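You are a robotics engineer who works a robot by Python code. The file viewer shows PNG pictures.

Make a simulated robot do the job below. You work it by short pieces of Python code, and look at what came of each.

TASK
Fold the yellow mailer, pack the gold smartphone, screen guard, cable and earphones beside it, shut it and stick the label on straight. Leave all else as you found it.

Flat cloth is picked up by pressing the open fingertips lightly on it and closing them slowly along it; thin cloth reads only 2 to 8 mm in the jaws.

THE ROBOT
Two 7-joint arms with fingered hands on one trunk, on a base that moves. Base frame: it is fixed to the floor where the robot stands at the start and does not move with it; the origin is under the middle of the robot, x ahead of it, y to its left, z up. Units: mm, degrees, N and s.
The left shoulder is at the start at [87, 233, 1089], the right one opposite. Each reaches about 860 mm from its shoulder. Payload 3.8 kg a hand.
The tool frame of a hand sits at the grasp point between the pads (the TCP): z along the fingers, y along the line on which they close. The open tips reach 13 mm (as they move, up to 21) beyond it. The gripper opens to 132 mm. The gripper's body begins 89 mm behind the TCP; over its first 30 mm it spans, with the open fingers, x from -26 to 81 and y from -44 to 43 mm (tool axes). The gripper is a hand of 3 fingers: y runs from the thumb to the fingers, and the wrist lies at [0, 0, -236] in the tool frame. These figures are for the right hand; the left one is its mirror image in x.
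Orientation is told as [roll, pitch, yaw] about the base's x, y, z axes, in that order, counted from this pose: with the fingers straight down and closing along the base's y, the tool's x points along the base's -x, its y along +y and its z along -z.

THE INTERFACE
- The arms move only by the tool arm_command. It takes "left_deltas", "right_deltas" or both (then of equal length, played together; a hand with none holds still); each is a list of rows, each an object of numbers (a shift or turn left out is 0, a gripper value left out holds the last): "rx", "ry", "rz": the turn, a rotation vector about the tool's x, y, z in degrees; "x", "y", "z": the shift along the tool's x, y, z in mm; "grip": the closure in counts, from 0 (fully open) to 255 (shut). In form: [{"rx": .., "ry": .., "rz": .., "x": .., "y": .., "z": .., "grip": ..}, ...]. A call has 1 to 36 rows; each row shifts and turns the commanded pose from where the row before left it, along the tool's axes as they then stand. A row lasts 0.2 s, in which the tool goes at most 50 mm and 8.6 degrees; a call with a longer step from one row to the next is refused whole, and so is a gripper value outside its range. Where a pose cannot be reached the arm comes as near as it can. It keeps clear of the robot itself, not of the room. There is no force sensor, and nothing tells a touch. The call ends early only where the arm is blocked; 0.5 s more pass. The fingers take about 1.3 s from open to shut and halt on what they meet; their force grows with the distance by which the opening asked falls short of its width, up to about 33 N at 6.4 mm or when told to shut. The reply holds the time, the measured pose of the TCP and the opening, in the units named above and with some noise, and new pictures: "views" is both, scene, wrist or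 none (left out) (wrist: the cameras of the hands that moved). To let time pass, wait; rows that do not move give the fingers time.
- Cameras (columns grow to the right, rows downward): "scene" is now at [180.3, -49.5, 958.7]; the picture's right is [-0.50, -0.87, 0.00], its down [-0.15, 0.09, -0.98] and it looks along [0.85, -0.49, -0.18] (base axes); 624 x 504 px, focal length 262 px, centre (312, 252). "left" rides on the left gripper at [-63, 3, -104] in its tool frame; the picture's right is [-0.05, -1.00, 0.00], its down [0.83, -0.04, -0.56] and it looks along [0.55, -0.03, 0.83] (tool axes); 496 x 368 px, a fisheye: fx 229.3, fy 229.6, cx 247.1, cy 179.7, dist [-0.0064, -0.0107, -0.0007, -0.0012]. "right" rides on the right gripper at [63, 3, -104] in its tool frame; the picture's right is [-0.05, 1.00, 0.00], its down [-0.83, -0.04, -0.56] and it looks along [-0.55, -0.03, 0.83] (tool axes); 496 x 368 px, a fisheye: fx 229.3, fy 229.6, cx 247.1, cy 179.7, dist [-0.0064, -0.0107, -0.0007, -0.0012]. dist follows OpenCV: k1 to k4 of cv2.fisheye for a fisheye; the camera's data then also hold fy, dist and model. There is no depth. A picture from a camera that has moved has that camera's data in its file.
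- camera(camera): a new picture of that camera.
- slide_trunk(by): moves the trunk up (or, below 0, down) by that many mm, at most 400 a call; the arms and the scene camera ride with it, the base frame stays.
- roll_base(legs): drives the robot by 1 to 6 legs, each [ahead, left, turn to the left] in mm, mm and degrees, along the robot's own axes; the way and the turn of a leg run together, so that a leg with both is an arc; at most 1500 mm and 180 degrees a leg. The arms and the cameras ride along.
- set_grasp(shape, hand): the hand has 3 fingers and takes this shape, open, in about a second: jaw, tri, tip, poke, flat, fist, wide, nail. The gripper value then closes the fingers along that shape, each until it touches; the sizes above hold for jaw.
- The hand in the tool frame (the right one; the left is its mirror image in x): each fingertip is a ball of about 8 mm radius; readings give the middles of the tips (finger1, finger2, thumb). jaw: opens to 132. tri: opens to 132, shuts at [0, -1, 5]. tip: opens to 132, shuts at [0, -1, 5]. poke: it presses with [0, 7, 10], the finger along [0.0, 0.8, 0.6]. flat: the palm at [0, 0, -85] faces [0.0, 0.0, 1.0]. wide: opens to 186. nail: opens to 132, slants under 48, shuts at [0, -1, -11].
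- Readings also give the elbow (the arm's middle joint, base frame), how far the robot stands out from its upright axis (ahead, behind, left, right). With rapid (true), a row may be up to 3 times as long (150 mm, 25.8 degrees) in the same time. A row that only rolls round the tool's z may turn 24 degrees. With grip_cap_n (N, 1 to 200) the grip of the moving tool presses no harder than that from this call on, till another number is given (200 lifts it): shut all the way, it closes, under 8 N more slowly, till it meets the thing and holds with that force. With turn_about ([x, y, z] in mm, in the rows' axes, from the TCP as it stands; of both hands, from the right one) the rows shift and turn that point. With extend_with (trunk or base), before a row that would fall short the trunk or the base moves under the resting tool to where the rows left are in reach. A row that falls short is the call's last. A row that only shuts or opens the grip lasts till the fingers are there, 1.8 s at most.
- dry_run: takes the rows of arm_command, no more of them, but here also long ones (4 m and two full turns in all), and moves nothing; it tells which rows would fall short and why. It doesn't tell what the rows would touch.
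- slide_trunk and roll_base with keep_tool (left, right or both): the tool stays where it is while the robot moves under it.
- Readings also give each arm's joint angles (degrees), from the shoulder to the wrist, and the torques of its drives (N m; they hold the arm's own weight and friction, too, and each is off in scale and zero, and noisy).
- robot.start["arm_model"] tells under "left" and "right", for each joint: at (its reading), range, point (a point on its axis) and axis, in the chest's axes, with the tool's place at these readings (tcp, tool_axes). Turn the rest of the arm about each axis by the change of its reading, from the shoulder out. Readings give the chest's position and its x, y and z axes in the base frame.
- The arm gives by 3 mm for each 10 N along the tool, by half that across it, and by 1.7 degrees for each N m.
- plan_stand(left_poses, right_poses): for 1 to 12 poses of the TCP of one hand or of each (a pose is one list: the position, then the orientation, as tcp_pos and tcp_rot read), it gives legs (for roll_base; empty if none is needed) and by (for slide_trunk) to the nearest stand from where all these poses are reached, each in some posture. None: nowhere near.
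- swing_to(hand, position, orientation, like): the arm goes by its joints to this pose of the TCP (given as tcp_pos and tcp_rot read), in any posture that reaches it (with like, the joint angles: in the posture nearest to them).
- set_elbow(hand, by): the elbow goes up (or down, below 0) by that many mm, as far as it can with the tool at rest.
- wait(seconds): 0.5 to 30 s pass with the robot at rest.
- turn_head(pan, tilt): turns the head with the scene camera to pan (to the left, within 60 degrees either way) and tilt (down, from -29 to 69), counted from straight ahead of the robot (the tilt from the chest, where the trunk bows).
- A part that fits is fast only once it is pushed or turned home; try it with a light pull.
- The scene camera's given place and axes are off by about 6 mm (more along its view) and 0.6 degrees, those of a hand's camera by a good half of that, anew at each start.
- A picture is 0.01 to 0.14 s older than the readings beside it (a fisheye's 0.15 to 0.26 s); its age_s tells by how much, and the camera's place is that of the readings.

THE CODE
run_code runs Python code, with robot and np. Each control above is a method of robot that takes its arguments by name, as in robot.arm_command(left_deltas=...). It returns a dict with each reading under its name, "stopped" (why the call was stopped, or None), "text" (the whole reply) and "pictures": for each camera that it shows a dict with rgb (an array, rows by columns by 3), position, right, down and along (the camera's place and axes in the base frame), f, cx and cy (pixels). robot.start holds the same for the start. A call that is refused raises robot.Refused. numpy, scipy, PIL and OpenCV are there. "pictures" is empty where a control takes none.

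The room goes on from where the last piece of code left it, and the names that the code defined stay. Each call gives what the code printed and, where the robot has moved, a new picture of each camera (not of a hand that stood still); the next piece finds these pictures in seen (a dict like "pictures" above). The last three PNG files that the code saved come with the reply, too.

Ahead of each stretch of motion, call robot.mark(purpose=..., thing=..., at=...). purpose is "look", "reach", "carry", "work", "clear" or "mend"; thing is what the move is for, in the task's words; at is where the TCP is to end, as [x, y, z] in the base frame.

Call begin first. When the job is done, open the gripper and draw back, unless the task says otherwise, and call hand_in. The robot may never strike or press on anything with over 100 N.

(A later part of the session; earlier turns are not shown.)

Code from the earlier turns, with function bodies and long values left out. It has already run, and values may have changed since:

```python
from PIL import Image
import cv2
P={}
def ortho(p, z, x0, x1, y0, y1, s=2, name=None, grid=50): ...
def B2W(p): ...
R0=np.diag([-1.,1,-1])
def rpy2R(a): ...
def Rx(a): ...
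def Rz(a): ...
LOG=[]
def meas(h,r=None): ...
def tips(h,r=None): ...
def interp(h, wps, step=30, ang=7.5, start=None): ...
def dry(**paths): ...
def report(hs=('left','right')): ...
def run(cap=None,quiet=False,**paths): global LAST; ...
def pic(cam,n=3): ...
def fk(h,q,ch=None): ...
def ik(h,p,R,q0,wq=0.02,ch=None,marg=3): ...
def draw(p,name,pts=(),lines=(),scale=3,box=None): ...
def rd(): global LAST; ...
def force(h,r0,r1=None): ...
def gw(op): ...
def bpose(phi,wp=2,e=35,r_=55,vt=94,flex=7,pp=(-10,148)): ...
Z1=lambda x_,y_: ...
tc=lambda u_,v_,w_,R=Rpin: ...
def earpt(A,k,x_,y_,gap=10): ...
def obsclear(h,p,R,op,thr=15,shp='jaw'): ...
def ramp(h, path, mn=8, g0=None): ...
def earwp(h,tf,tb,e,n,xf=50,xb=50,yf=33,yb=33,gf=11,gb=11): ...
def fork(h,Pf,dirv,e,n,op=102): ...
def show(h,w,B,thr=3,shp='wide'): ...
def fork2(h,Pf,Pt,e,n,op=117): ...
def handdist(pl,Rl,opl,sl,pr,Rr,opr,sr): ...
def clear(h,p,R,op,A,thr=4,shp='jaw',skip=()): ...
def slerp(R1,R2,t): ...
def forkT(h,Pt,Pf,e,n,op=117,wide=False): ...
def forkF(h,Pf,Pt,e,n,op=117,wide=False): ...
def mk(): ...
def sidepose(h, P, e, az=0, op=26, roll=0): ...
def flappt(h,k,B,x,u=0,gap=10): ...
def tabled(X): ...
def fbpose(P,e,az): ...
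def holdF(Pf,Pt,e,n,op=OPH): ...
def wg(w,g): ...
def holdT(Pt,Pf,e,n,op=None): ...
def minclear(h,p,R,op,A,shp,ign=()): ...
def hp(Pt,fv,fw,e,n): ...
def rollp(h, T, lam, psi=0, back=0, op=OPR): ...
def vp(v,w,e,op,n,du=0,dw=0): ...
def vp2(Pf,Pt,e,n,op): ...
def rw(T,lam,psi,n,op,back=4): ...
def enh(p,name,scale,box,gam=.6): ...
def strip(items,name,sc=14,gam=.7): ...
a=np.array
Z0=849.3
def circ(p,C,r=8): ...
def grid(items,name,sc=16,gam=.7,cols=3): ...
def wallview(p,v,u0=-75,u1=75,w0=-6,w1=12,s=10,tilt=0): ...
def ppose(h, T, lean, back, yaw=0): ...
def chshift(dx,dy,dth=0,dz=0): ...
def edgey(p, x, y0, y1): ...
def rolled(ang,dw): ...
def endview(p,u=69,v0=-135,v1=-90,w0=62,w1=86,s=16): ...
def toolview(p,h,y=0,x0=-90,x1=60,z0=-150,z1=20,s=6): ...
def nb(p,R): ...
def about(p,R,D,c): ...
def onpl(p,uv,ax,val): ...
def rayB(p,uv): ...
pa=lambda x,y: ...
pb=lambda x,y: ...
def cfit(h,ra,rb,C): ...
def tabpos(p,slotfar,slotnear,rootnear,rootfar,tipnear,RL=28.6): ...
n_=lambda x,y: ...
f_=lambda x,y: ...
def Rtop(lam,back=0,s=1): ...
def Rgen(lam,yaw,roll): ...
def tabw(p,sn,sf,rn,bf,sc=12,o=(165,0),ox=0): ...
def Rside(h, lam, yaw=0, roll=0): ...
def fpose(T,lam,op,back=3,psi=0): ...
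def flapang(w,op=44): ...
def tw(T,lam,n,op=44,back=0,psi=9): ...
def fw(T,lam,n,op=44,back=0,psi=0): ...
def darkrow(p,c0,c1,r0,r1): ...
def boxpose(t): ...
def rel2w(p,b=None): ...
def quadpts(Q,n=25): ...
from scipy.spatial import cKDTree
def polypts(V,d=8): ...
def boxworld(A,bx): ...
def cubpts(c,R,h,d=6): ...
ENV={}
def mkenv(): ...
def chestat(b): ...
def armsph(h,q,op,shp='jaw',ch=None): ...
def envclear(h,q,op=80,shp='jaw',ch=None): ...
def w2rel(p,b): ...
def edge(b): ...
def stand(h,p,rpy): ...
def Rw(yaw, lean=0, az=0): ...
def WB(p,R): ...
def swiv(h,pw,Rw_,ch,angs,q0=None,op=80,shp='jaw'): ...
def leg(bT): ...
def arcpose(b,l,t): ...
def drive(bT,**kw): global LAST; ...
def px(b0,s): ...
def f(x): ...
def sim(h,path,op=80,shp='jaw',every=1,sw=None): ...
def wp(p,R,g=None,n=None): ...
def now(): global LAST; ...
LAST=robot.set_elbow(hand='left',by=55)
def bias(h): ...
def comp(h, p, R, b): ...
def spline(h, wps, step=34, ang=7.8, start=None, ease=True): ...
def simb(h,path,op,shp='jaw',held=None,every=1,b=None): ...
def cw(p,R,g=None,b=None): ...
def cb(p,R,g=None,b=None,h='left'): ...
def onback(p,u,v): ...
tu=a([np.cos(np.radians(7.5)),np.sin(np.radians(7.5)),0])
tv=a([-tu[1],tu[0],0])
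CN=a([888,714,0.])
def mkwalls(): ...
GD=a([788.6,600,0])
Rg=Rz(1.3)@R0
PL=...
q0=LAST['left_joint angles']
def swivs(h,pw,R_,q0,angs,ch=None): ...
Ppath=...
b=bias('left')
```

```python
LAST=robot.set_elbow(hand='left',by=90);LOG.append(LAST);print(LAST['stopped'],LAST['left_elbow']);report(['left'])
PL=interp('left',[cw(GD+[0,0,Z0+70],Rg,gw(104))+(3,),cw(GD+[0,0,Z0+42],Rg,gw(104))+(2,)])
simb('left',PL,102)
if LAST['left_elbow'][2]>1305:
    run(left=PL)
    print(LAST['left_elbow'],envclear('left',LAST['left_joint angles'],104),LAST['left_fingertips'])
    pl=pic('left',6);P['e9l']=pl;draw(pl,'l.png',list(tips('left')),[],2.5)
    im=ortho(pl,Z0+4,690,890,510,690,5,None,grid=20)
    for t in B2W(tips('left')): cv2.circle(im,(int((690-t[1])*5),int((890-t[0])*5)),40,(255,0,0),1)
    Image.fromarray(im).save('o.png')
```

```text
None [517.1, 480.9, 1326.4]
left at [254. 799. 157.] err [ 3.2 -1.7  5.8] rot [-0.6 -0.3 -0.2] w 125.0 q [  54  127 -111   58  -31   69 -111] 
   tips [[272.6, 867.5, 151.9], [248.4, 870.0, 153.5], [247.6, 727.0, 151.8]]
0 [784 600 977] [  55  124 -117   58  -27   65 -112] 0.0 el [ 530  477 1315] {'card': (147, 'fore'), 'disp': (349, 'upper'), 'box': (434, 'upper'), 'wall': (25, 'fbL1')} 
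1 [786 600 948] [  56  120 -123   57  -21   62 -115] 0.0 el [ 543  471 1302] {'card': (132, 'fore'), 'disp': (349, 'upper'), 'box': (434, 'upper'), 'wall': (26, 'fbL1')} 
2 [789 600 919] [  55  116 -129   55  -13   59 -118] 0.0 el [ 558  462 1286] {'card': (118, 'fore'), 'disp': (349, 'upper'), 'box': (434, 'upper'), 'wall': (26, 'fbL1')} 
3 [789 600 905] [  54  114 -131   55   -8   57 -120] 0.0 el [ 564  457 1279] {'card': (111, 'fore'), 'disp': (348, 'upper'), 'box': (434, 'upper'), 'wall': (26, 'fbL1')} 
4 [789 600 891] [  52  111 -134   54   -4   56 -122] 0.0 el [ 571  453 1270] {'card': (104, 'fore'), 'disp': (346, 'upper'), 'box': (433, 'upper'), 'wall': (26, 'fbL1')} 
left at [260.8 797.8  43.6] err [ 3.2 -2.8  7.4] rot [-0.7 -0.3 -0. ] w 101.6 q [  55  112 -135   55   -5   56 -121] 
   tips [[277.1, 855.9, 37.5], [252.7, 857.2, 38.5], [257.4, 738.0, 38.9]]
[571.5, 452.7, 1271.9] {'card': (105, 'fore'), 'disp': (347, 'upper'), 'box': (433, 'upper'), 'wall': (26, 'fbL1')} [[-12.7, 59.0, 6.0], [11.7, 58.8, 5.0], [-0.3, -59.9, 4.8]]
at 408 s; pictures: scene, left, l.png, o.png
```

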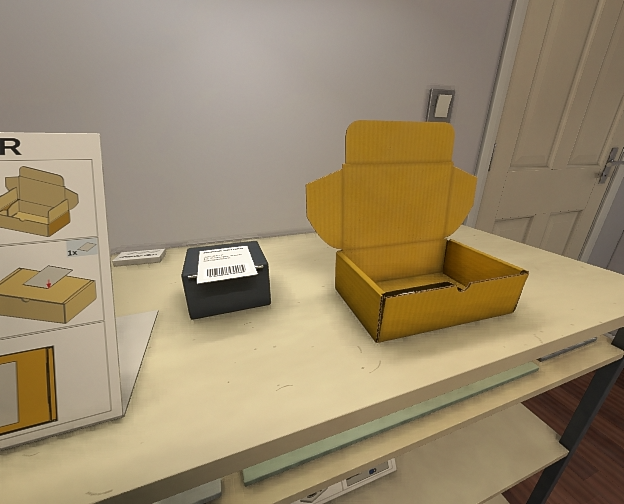

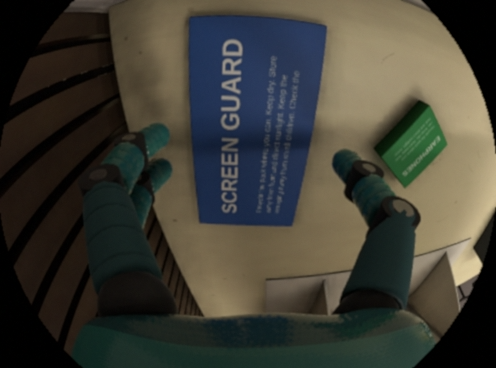

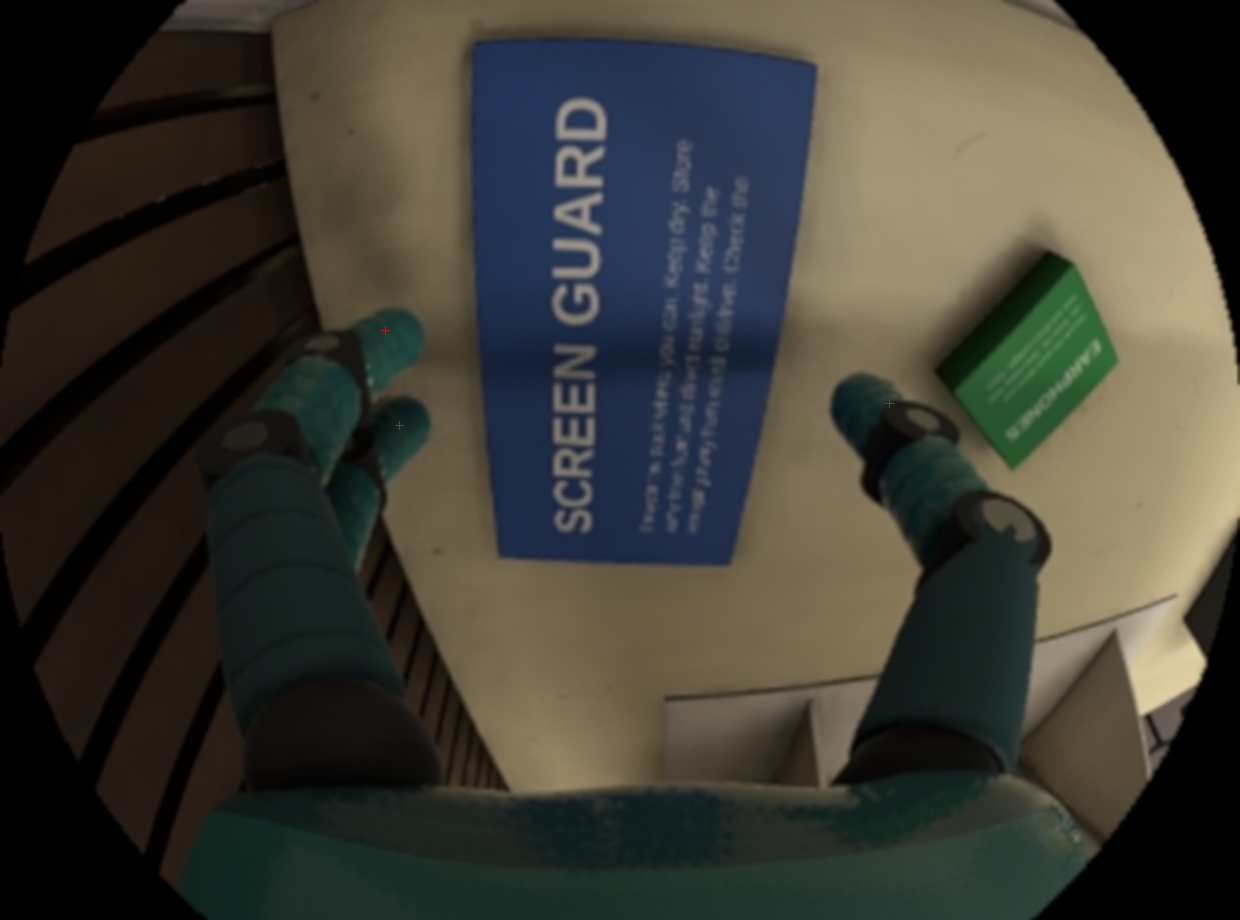

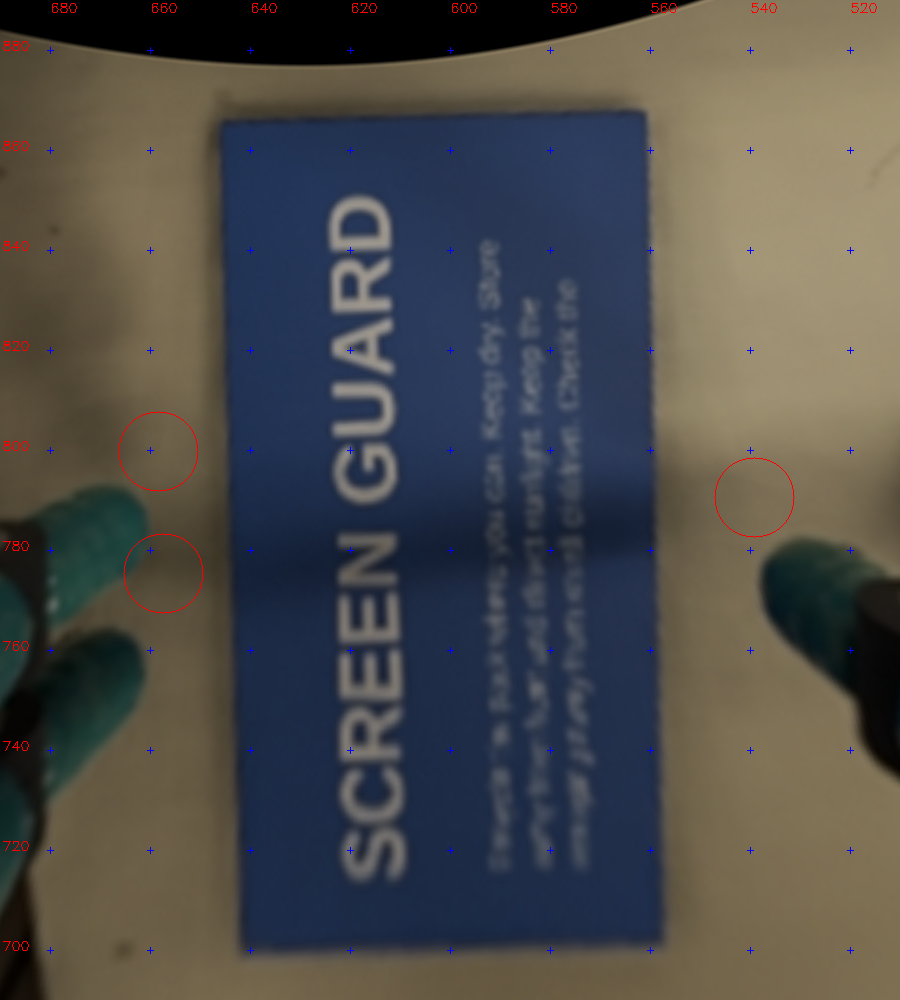

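```python
bl=bias('left');r0=LAST
pc,Rc,_=cw([782.8,602.3,Z0+11.6],Rz(1.3)@Rx(0.4)@R0,b=bl)
run(left=interp('left',[(pc+[0,0,10],Rc,gw(98),2),(pc,Rc,gw(98),2)]),cap=6);print(force('left',r0))
run(left=[(pc,Rc,255)]*4,cap=6);rd();report(['left']);print(force('left',r0),LAST['left_fingertips'])
pl=pic('left',4);P['f0l']=pl;draw(pl,'l.png',list(tips('left')),[],2.5)
```

```text
left at [255.8 802.7  13.9] err [ 3.6 -1.8  9.7] rot [-0.5 -0.5 -0.2] w 96.4 q [  50  107 -138   54    4   52 -127] 
   tips [[271.8, 857.6, 7.7], [247.5, 859.7, 9.7], [252.0, 745.3, 8.8]]
[-0.6 -0.6  4.4]
left at [256.9 804.4  15.9] err [ 4.8 -0.1 11.7] rot [-0.6 -0.6 -0.2] w 81.4 q [  50  107 -138   54    5   53 -127] 
   tips [[272.3, 849.3, 10.5], [248.3, 850.0, 11.3], [253.4, 748.5, 10.3]]
left at [256.2 804.4  14.3] err [ 4.1 -0.  10.1] rot [-0.2 -0.6 -0.2] w 75.9 q [  50  107 -138   54    4   52 -127] 
   tips [[270.9, 845.7, 9.7], [246.8, 847.5, 10.4], [252.5, 748.6, 8.8]]
[0.9 2.2 4.2] [[-11.8, 42.1, 5.3], [12.4, 42.3, 4.5], [-0.1, -56.0, 4.6]]
at 411 s; pictures: scene, right, left, l.png
```

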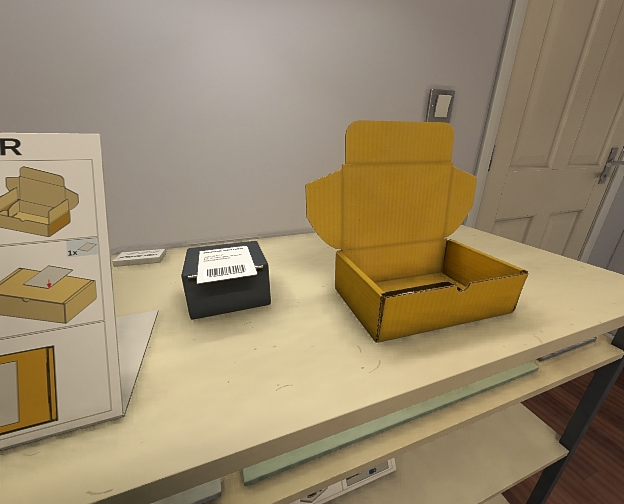

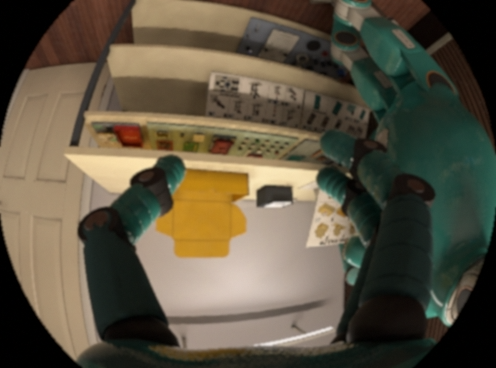

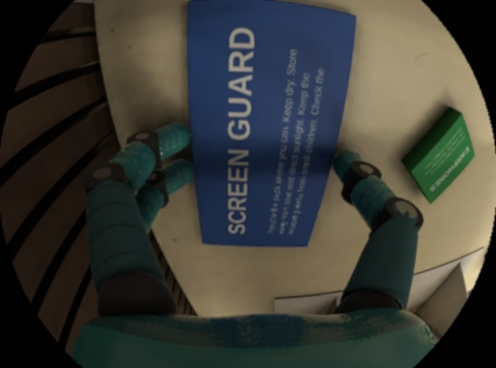

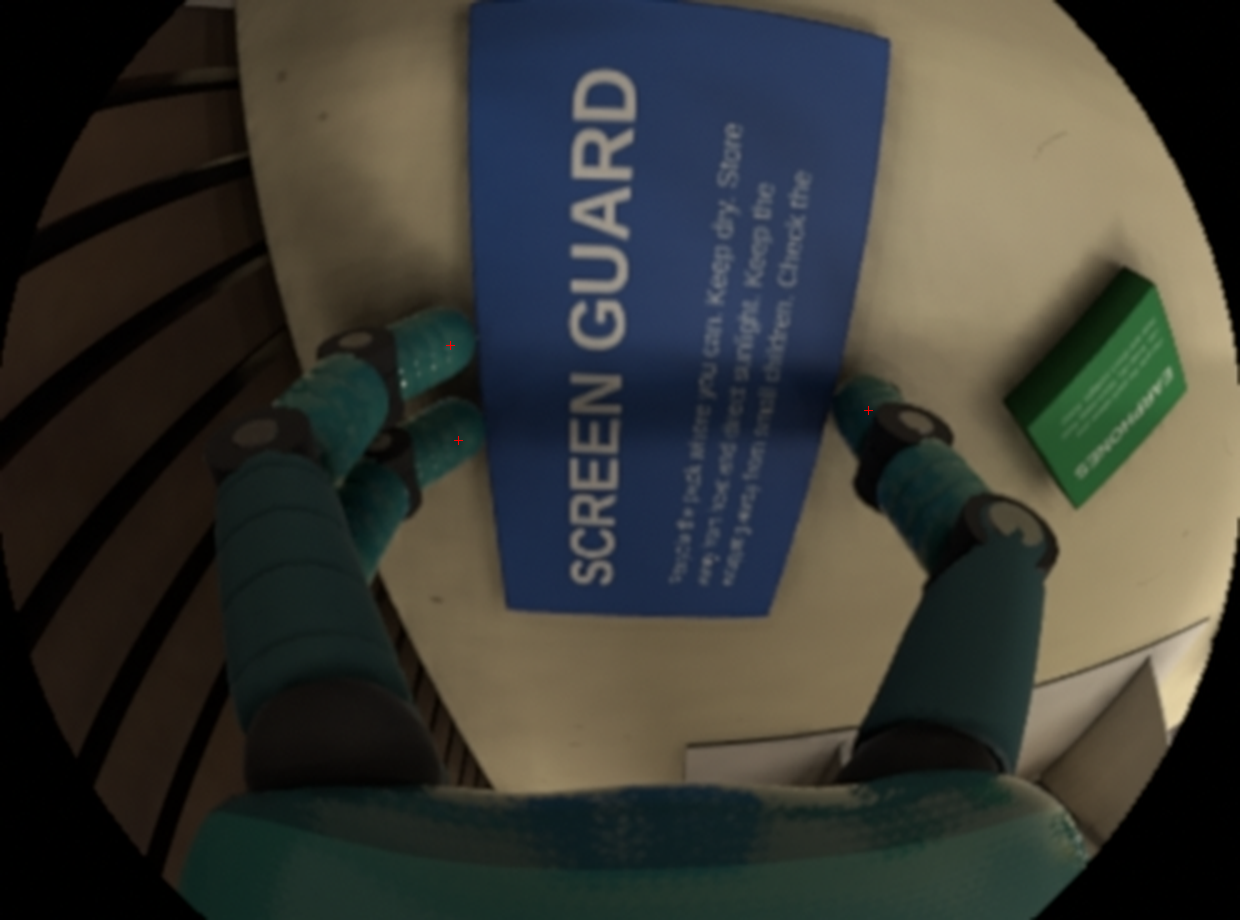

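```python
robot.mark(purpose='carry',thing='screen guard',at=[float(x) for x in B2W([-10,0,25])])
run(left=interp('left',[(pc+[0,0,8],Rc,255,2),(pc+[0,0,22],Rc,255,2)]),cap=6);print(force('left',r0),LAST['left_fingertips'])
pl=pic('left',4);P['f1l']=pl;draw(pl,'l.png',list(tips('left')),[],2.5)
```

```text
left at [255.6 804.3  33.5] err [ 3.5 -0.2  7.3] rot [-0.7 -0.3 -0.3] w 31.2 q [  52  111 -135   56   -2   54 -124] 
   tips [[268.9, 823.9, 28.8], [245.5, 826.0, 28.2], [253.6, 778.5, 29.5]]
[ 0.5 -0.2 -1.3] [[-11.9, 20.5, 4.8], [11.6, 20.9, 5.4], [0.2, -25.9, 3.8]]
at 414 s; pictures: scene, left, l.png
```

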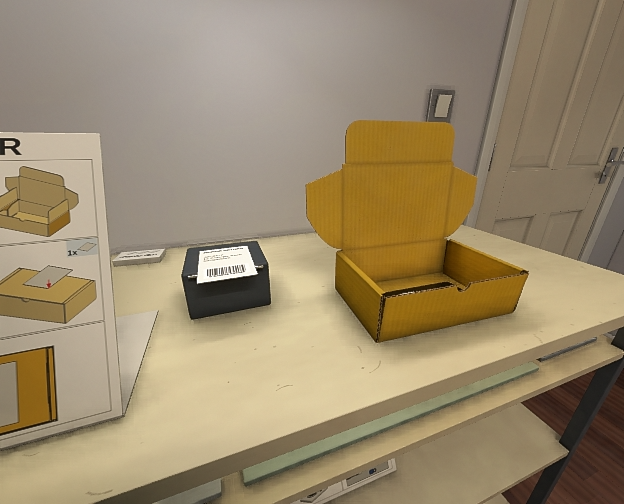

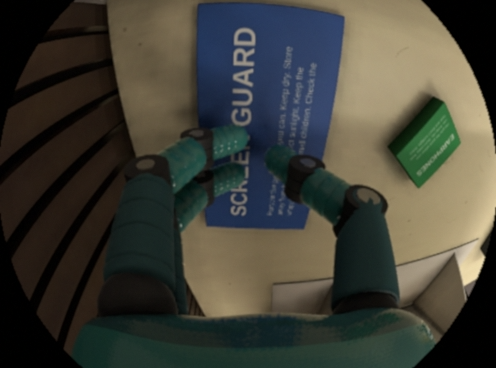

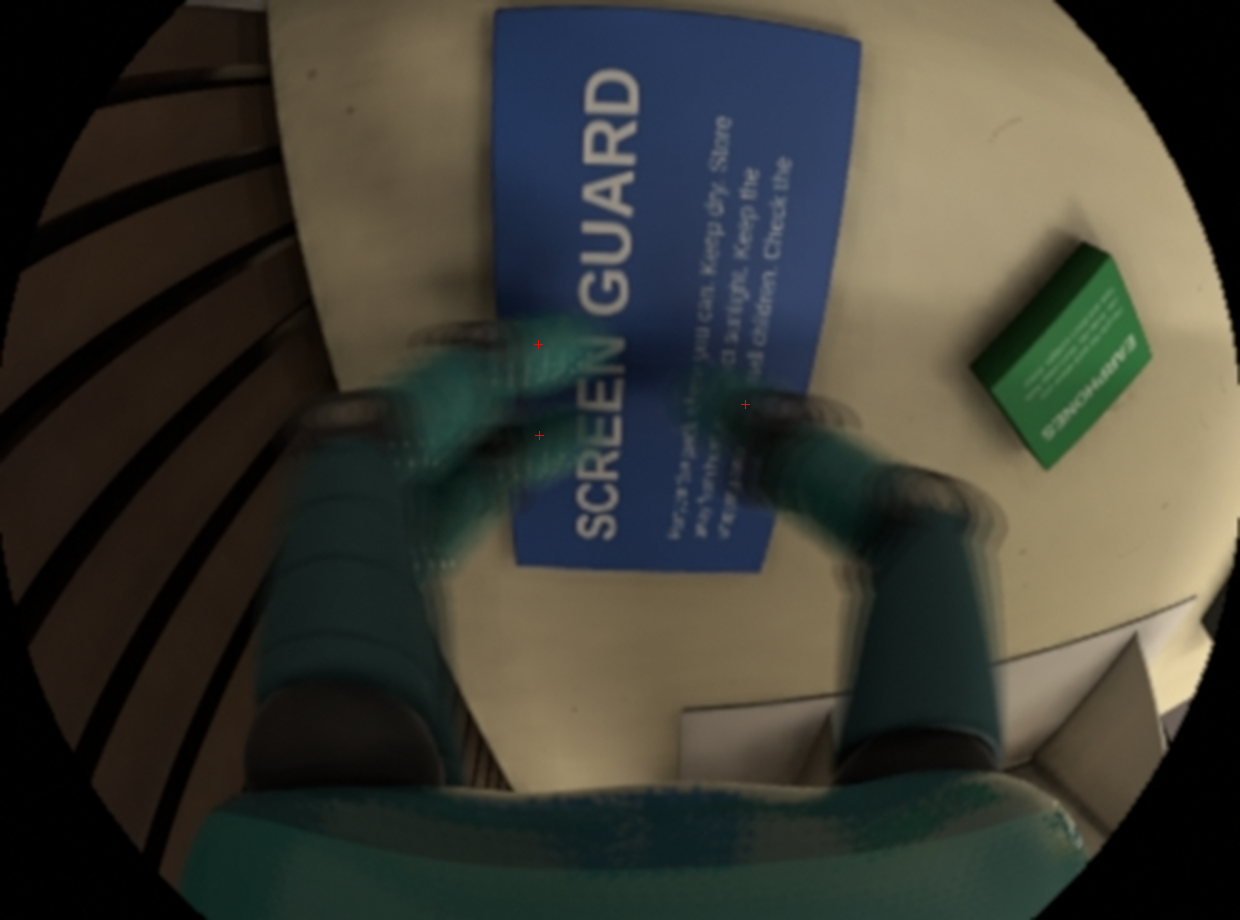

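```python
for h in('left','right'):
    rows=[]
    for l in LOG:
        R=rpy2R(l[h+'_tcp_rot']);T_=np.array(l[h+'_fingertips'])@R.T+l[h+'_tcp_pos']
        z=T_[:,2]-Z0
        if z.min()<12.5 and l[h+'_shape']!='nail': rows.append((l['t'],l[h+'_shape'],l[h+'_width'],z.round(1).tolist()))
    print(h,len(rows));[print('  ',r) for r in rows[::max(1,len(rows)//28)]]
enh(P['r6'],'a.png',6,(120,130,360,260),0.7)
enh(P['e9l'],'b.png',8,(60,0,200,100),0.6)
print([(k,np.round(P[k]['position'])) for k in('r5','r6','l5','l6','r8','l8')])
enh(P['l6'],'c.png',6,(30,150,210,290),0.7)
```

```text
left 31
   (24.5, 'jaw', 0.1, [12.0, 24.5, 19.9])
   (53.0, 'jaw', 131.8, [10.1, 10.2, 11.0])
   (55.1, 'jaw', 131.2, [10.0, 10.5, 11.5])
   (58.6, 'wide', 185.7, [9.2, 9.6, 10.3])
   (60.5, 'wide', 185.4, [9.6, 10.2, 11.3])
   (64.0, 'wide', 185.1, [9.9, 9.6, 10.9])
   (66.1, 'wide', 185.2, [9.6, 7.0, 10.5])
   (69.8, 'wide', 185.9, [10.1, 10.1, 10.7])
   (71.9, 'wide', 185.9, [10.1, 10.1, 11.1])
   (74.8, 'wide', 185.3, [10.4, 8.3, 11.4])
   (76.4, 'wide', 185.6, [9.5, 10.7, 11.4])
   (77.8, 'wide', 186.0, [10.4, 10.6, 11.3])
   (81.3, 'wide', 186.0, [9.5, 9.6, 10.8])
   (82.2, 'wide', 186.0, [8.5, 10.1, 10.8])
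   (84.5, 'wide', 186.1, [9.0, 9.5, 10.9])
   (86.8, 'wide', 185.7, [9.4, 10.0, 10.9])
   (88.3, 'wide', 185.6, [7.9, 9.8, 9.5])
   (105.4, 'wide', 131.6, [10.9, 31.6, 10.9])
   (112.9, 'wide', 82.6, [12.1, 25.3, 65.0])
   (116.2, 'wide', 88.9, [12.3, 29.0, 66.3])
   (137.2, 'wide', 92.0, [12.0, 23.3, 13.8])
   (145.8, 'wide', 90.6, [12.3, 24.1, 14.4])
   (179.2, 'wide', 62.9, [12.4, 32.0, 40.3])
   (182.9, 'wide', 62.8, [11.5, 31.9, 38.8])
   (184.8, 'wide', 63.6, [11.5, 32.1, 38.0])
   (186.1, 'wide', 63.4, [11.6, 32.2, 38.7])
   (340.9, 'wide', 42.9, [-32.0, -33.5, -93.7])
   (388.4, 'wide', 154.8, [8.2, 7.8, 8.4])
   (395.9, 'wide', 152.6, [13.6, 12.3, 12.7])
   (409.2, 'wide', 96.4, [7.7, 9.7, 8.8])
   (410.5, 'wide', 81.4, [10.5, 11.3, 10.3])
right 10
   (149.8, 'jaw', 26.9, [-32.0, -8.4, -19.5])
   (151.9, 'jaw', 21.0, [-28.2, -3.3, -14.4])
   (152.8, 'jaw', 22.8, [-27.2, -4.0, -14.8])
   (306.9, 'jaw', 12.1, [12.0, 30.1, 21.3])
   (308.4, 'jaw', 11.7, [11.6, 30.3, 20.0])
   (340.9, 'jaw', 46.8, [11.8, 13.0, 14.5])
   (344.6, 'jaw', 46.8, [11.8, 12.4, 14.5])
   (347.0, 'jaw', 46.8, [11.8, 12.4, 14.5])
   (349.6, 'jaw', 46.8, [12.5, 12.3, 14.5])
   (350.9, 'jaw', 46.7, [12.6, 12.4, 14.6])
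[('r5', array([ 525., -477.,  968.])), ('r6', array([ 555., -477.,  975.])), ('l5', array([ 639., -186.,  927.])), ('l6', array([ 634., -184.,  925.])), ('r8', array([ 498., -486.,  958.])), ('l8', array([ 672., -243.,  953.]))]
at 414 s; pictures: a.png, b.png, c.png
```

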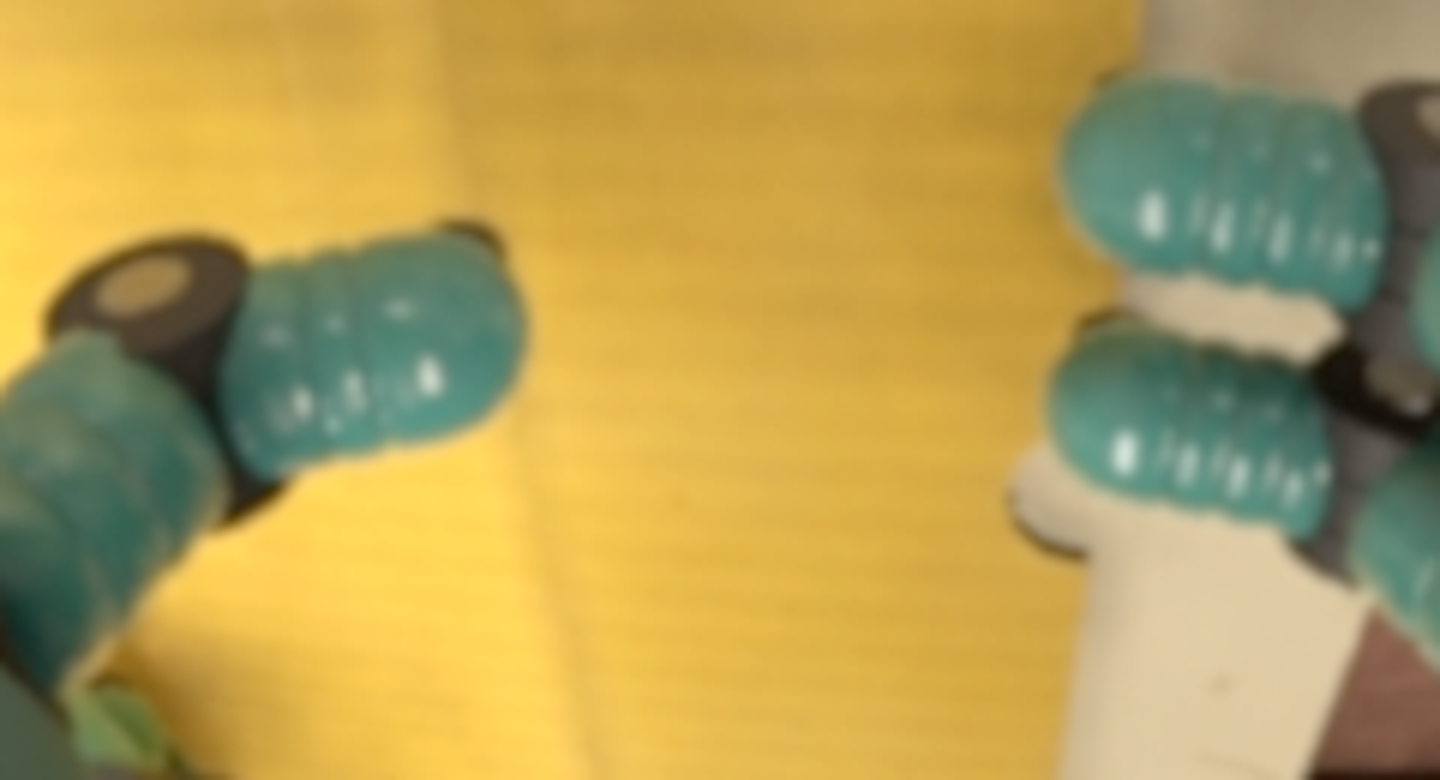

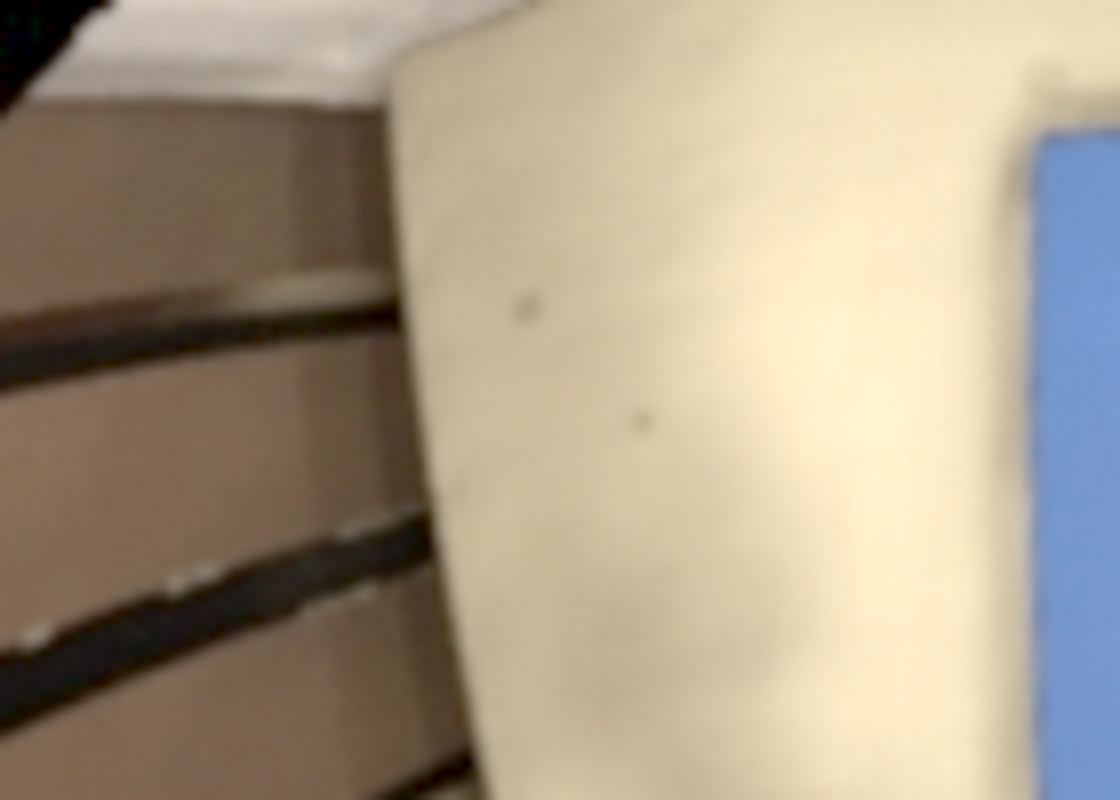

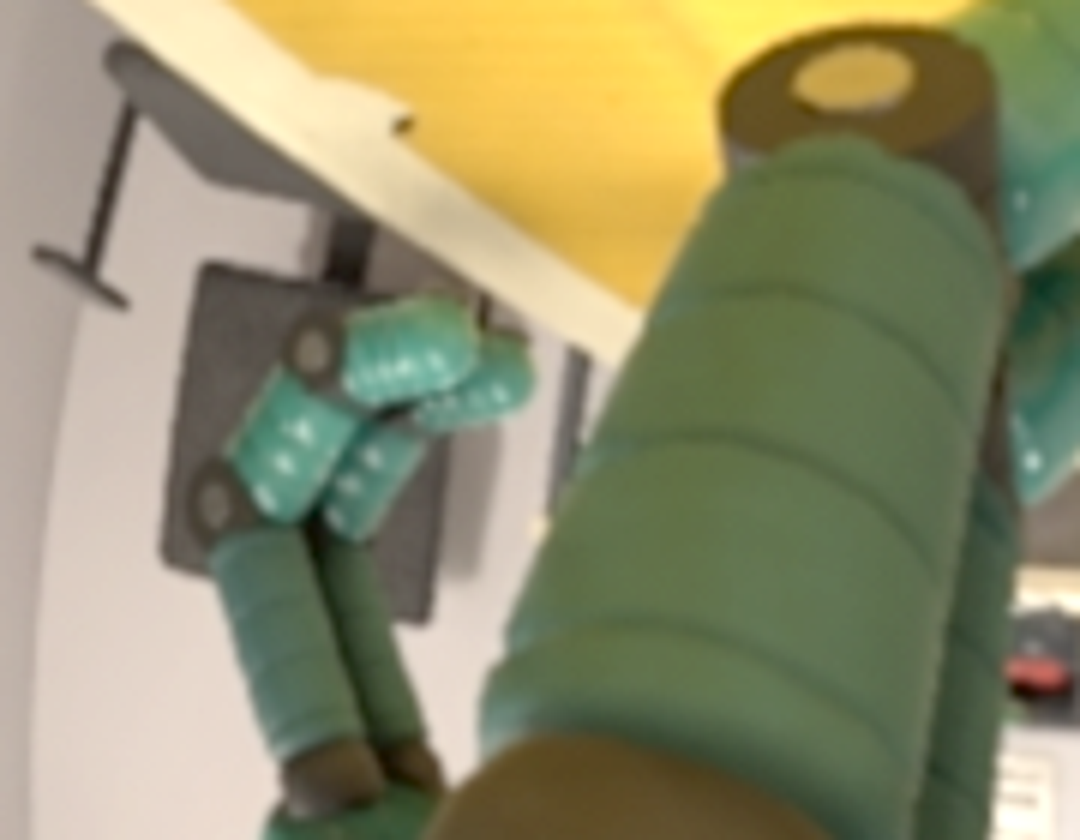

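```python
pl=pic('left',5);P['f2l']=pl
ortho(pl,Z0+4.5,690,900,510,690,5,'o.png',grid=20)
bl=(a([3.5,-1,7.4]),bias('left')[1])
GD=a([783,598,0])
PL=interp('left',[cw(GD+[0,-8,Z0+44],Rz(34)@R0,gw(60),bl)+(4,),cw(GD+[0,-2,Z0+40],Rz(91.3)@R0,gw(177),bl)+(7,)])
q=a(LAST['left_joint angles'])
for i,(p_,R_,g_) in enumerate(PL):
    q,e=ik('left',p_+bl[0],bl[1]@R_,q);print(i,q.round(),round(e,1),envclear('left',q,min(177,60+max(0,i-3)*28)))
dry(left=PL)
```

```text
0 [  53.  112. -134.   56.   -4.   54. -114.] 0.0 {'card': (102, 'fore'), 'disp': (347, 'upper'), 'box': (434, 'upper'), 'wall': (30, 'fcL2')}
1 [  53.  113. -133.   57.   -7.   54. -105.] 0.0 {'card': (104, 'fore'), 'disp': (348, 'upper'), 'box': (434, 'upper'), 'wall': (32, 'fcL2')}
2 [  54.  114. -131.   58.   -9.   54.  -95.] 0.0 {'card': (105, 'fore'), 'disp': (348, 'upper'), 'box': (435, 'upper'), 'wall': (36, 'fcL2')}
3 [  53.  114. -129.   59.  -11.   54.  -85.] 0.0 {'card': (107, 'fore'), 'disp': (349, 'upper'), 'box': (435, 'upper'), 'wall': (41, 'fcL2')}
4 [  53.  114. -129.   59.  -10.   54.  -78.] 0.0 {'card': (107, 'fore'), 'disp': (349, 'upper'), 'box': (435, 'upper'), 'wall': (41, 'fcL2')}
5 [  52.  114. -129.   59.  -10.   54.  -70.] 0.0 {'card': (106, 'fore'), 'disp': (349, 'upper'), 'box': (435, 'upper'), 'wall': (40, 'fcL1')}
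6 [  52.  114. -129.   58.   -9.   54.  -62.] 0.0 {'card': (106, 'fore'), 'disp': (349, 'upper'), 'box': (435, 'upper'), 'wall': (34, 'cam')}
7 [  51.  113. -129.   58.   -8.   54.  -54.] 0.0 {'card': (104, 'fbtip'), 'disp': (348, 'upper'), 'box': (435, 'upper'), 'wall': (28, 'cam')}
8 [  51.  113. -129.   58.   -8.   54.  -46.] 0.0 {'card': (95, 'fbtip'), 'disp': (348, 'upper'), 'box': (435, 'upper'), 'wall': (22, 'thtip')}
9 [  50.  113. -129.   58.   -7.   54.  -39.] 0.0 {'card': (89, 'fbtip'), 'disp': (348, 'upper'), 'box': (435, 'upper'), 'wall': (17, 'thtip')}
10 [  50.  113. -129.   58.   -7.   54.  -31.] 0.0 {'card': (87, 'fbtip'), 'disp': (348, 'upper'), 'box': (435, 'upper'), 'wall': (14, 'thtip')}
every row is in reach
left fingertips at the last pose, as now bent (base frame): [[773.0, 607.0, 884.0], [774.0, 583.0, 884.0], [794.0, 596.0, 885.0]]
at 414 s; pictures: scene, o.png
```

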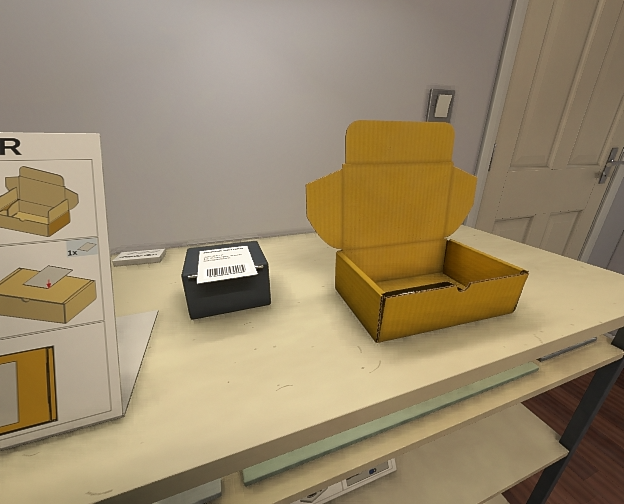

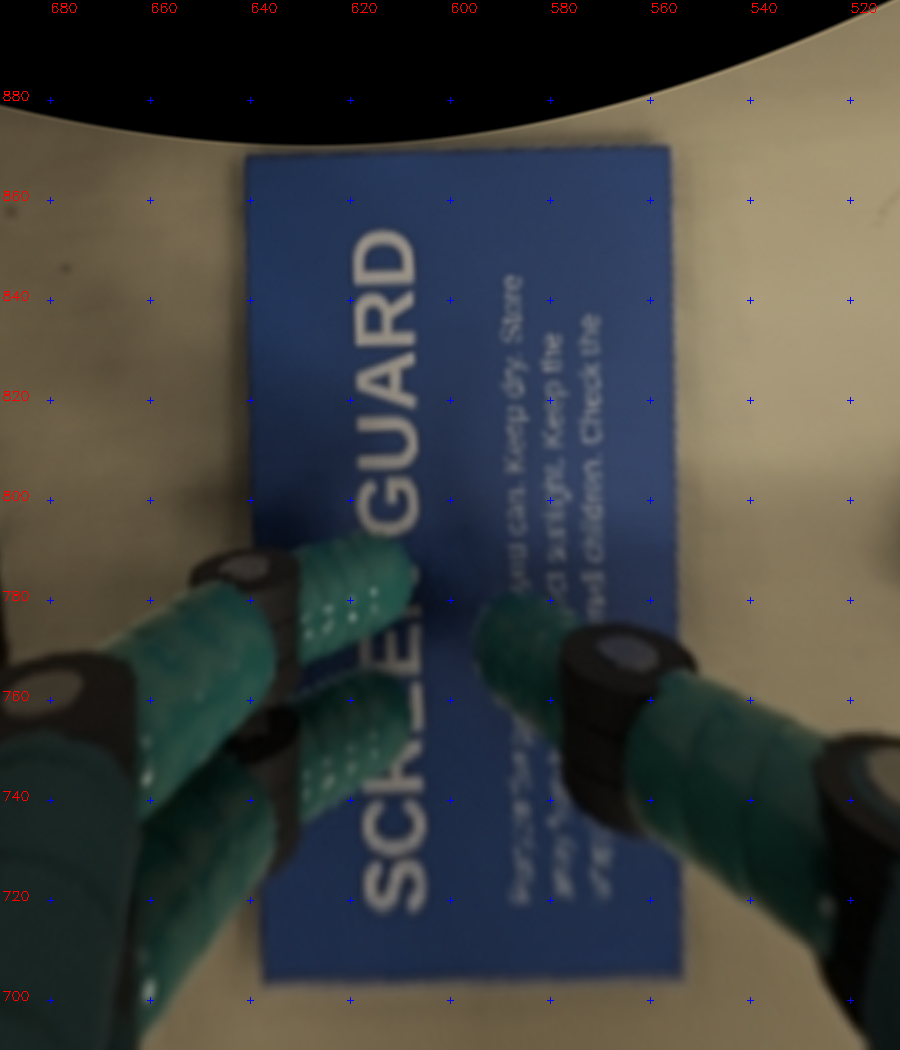

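```python
GD=a([785.5,596,0])
PL=interp('left',[cw(GD+[-2,-8,Z0+42],Rz(34)@R0,gw(70),bl)+(4,),cw(GD+[0,-1,Z0+26],Rz(91.3)@R0,gw(177),bl)+(7,)])
robot.mark(purpose='mend',thing='screen guard',at=[786,597,851])
run(left=PL,cap=6);rd();report(['left'])
print(LAST['left_elbow'],envclear('left',LAST['left_joint angles'],177),LAST['left_fingertips'])
pl=pic('left',6);P['f3l']=pl;draw(pl,'l.png',list(tips('left')),[],2.5)
im=ortho(pl,Z0+4.5,670,920,510,690,5,None,grid=20)
for t in B2W(tips('left')): cv2.circle(im,(int((690-t[1])*5),int((920-t[0])*5)),40,(255,0,0),1)
Image.fromarray(im).save('o.png')
```

```text
left at [255.8 794.1  25.8] err [ 2.  -1.1  7.2] rot [-1.  -0.4  0.1] w 175.6 q [  46  110 -128   56   -2   53  -33] 
   tips [[161.4, 811.7, 34.2], [158.1, 787.6, 34.8], [353.2, 787.6, 38.2]]
left at [255.7 793.7  25.5] err [ 1.9 -1.5  6.9] rot [-1.  -0.4 -0. ] w 175.6 q [  46  110 -128   57   -2   53  -33] 
   tips [[161.3, 811.5, 33.9], [157.9, 787.3, 34.5], [353.0, 787.0, 37.9]]
[571.7, 451.4, 1268.0] {'card': (81, 'fbtip'), 'disp': (346, 'upper'), 'box': (434, 'upper'), 'wall': (14, 'thtip')} [[-12.0, 95.3, -8.6], [12.3, 97.2, -9.1], [0.9, -97.6, -12.2]]
at 417 s; pictures: scene, left, l.png, o.png
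```

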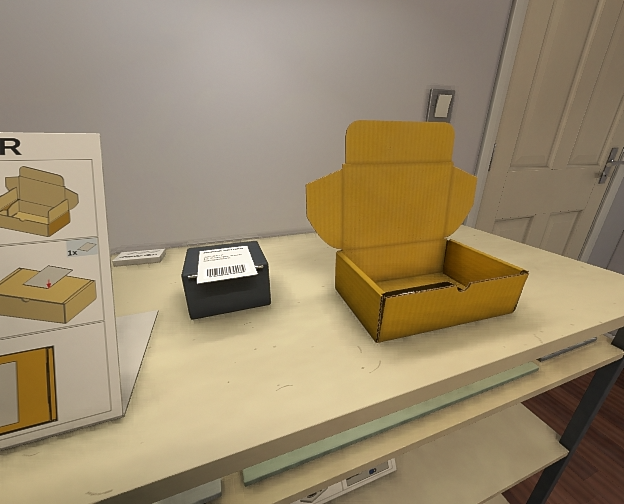

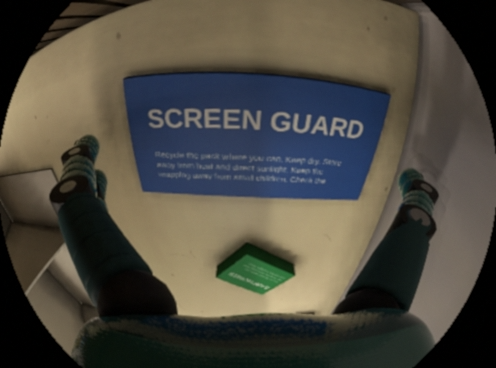

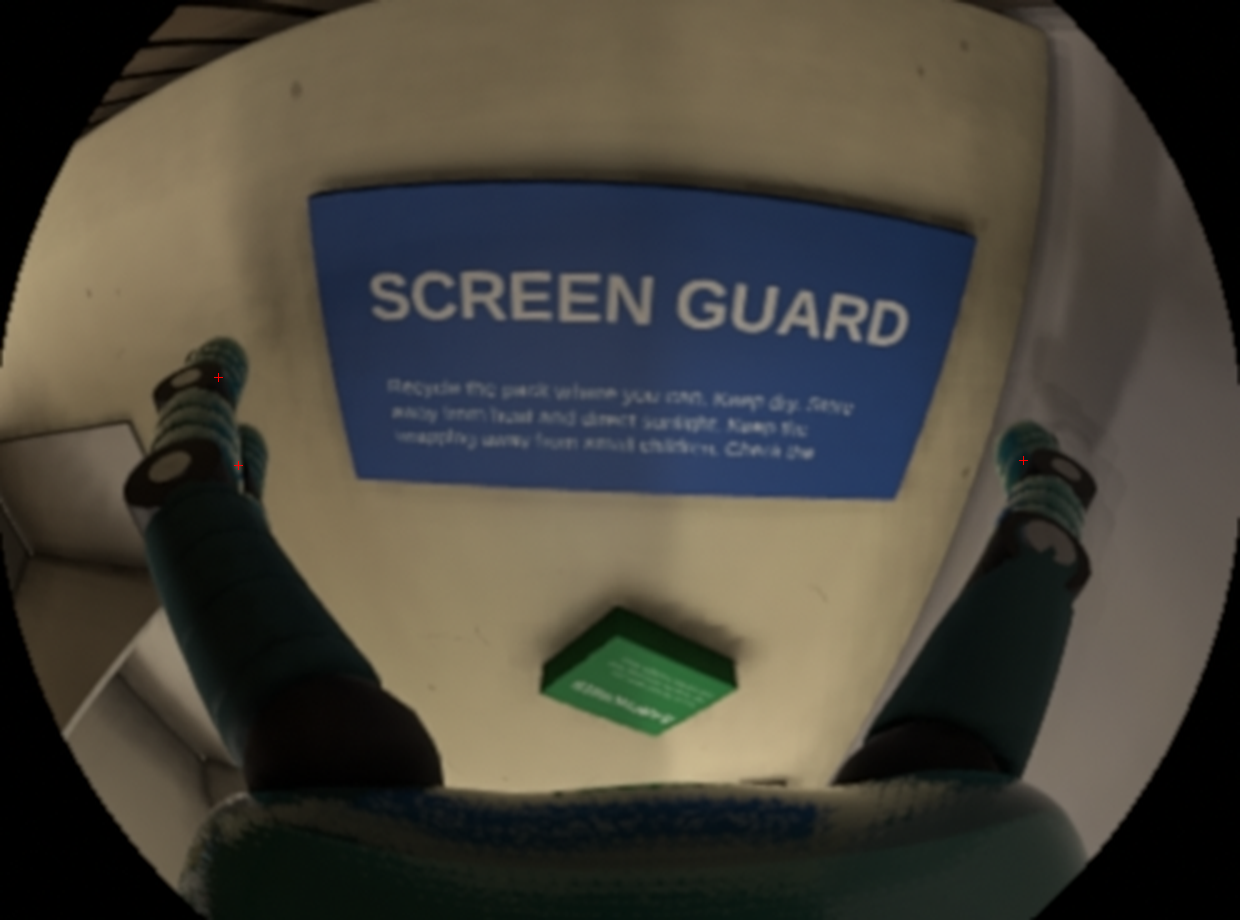

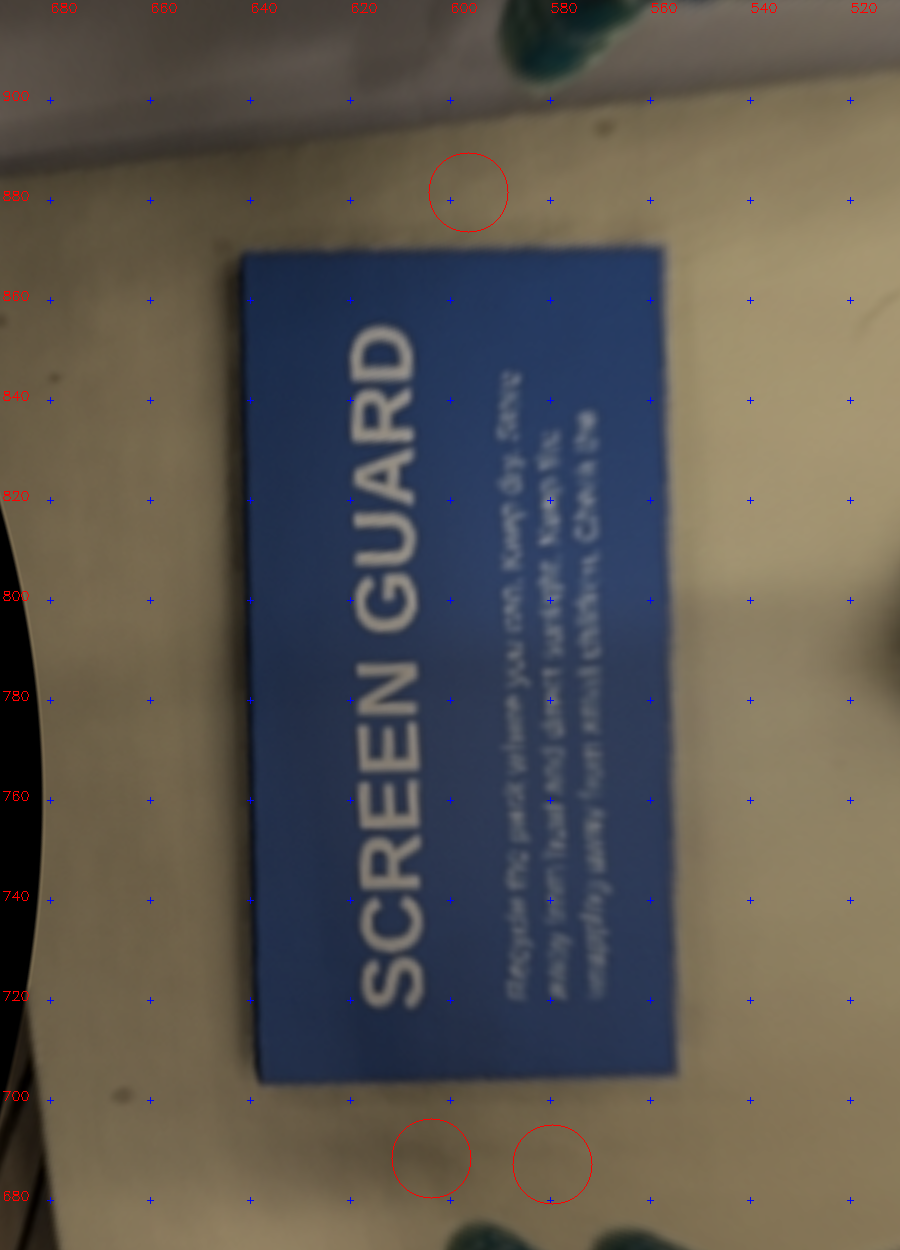

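```python
bl=bias('left');r0=LAST
pc,Rc,_=cw([786.8,597.3,Z0+0.6],Rz(91.3)@Rx(0.6)@R0,b=bl)
run(left=interp('left',[(pc+[0,0,8],Rc,gw(177),2),(pc,Rc,gw(177),1)])+[(pc,Rc,255)]*4,cap=7);print(force('left',r0),LAST['left_fingertips'])
rd();report(['left']);print(force('left',r0),LAST['left_fingertips'])
pl=pic('left',4);P['f4l']=pl;draw(pl,'l.png',list(tips('left')),[],2.5)
```

```text
left at [259.4 797.2   3.6] err [ 2.4 -0.6  9.9] rot [-0.6 -0.9  0.2] w 161.1 q [  42  106 -129   53    5   53  -36] 
   tips [[172.9, 814.4, 7.7], [170.3, 790.5, 8.0], [348.2, 791.9, 8.0]]
[ 0.4 -0.2  3.8] [[-11.8, 87.4, -3.7], [12.2, 88.5, -4.2], [-0.2, -88.9, -4.7]]
left at [259.4 797.2   3.6] err [ 2.4 -0.6  9.9] rot [-0.6 -0.9  0.2] w 161.1 q [  42  106 -129   53    5   53  -36] 
   tips [[172.9, 814.4, 7.7], [170.3, 790.5, 8.0], [348.2, 791.9, 8.0]]
[-0.2 -0.8  4.8] [[-11.8, 87.4, -3.7], [12.2, 88.5, -4.2], [-0.2, -88.9, -4.7]]
at 420 s; pictures: scene, left, l.png
```

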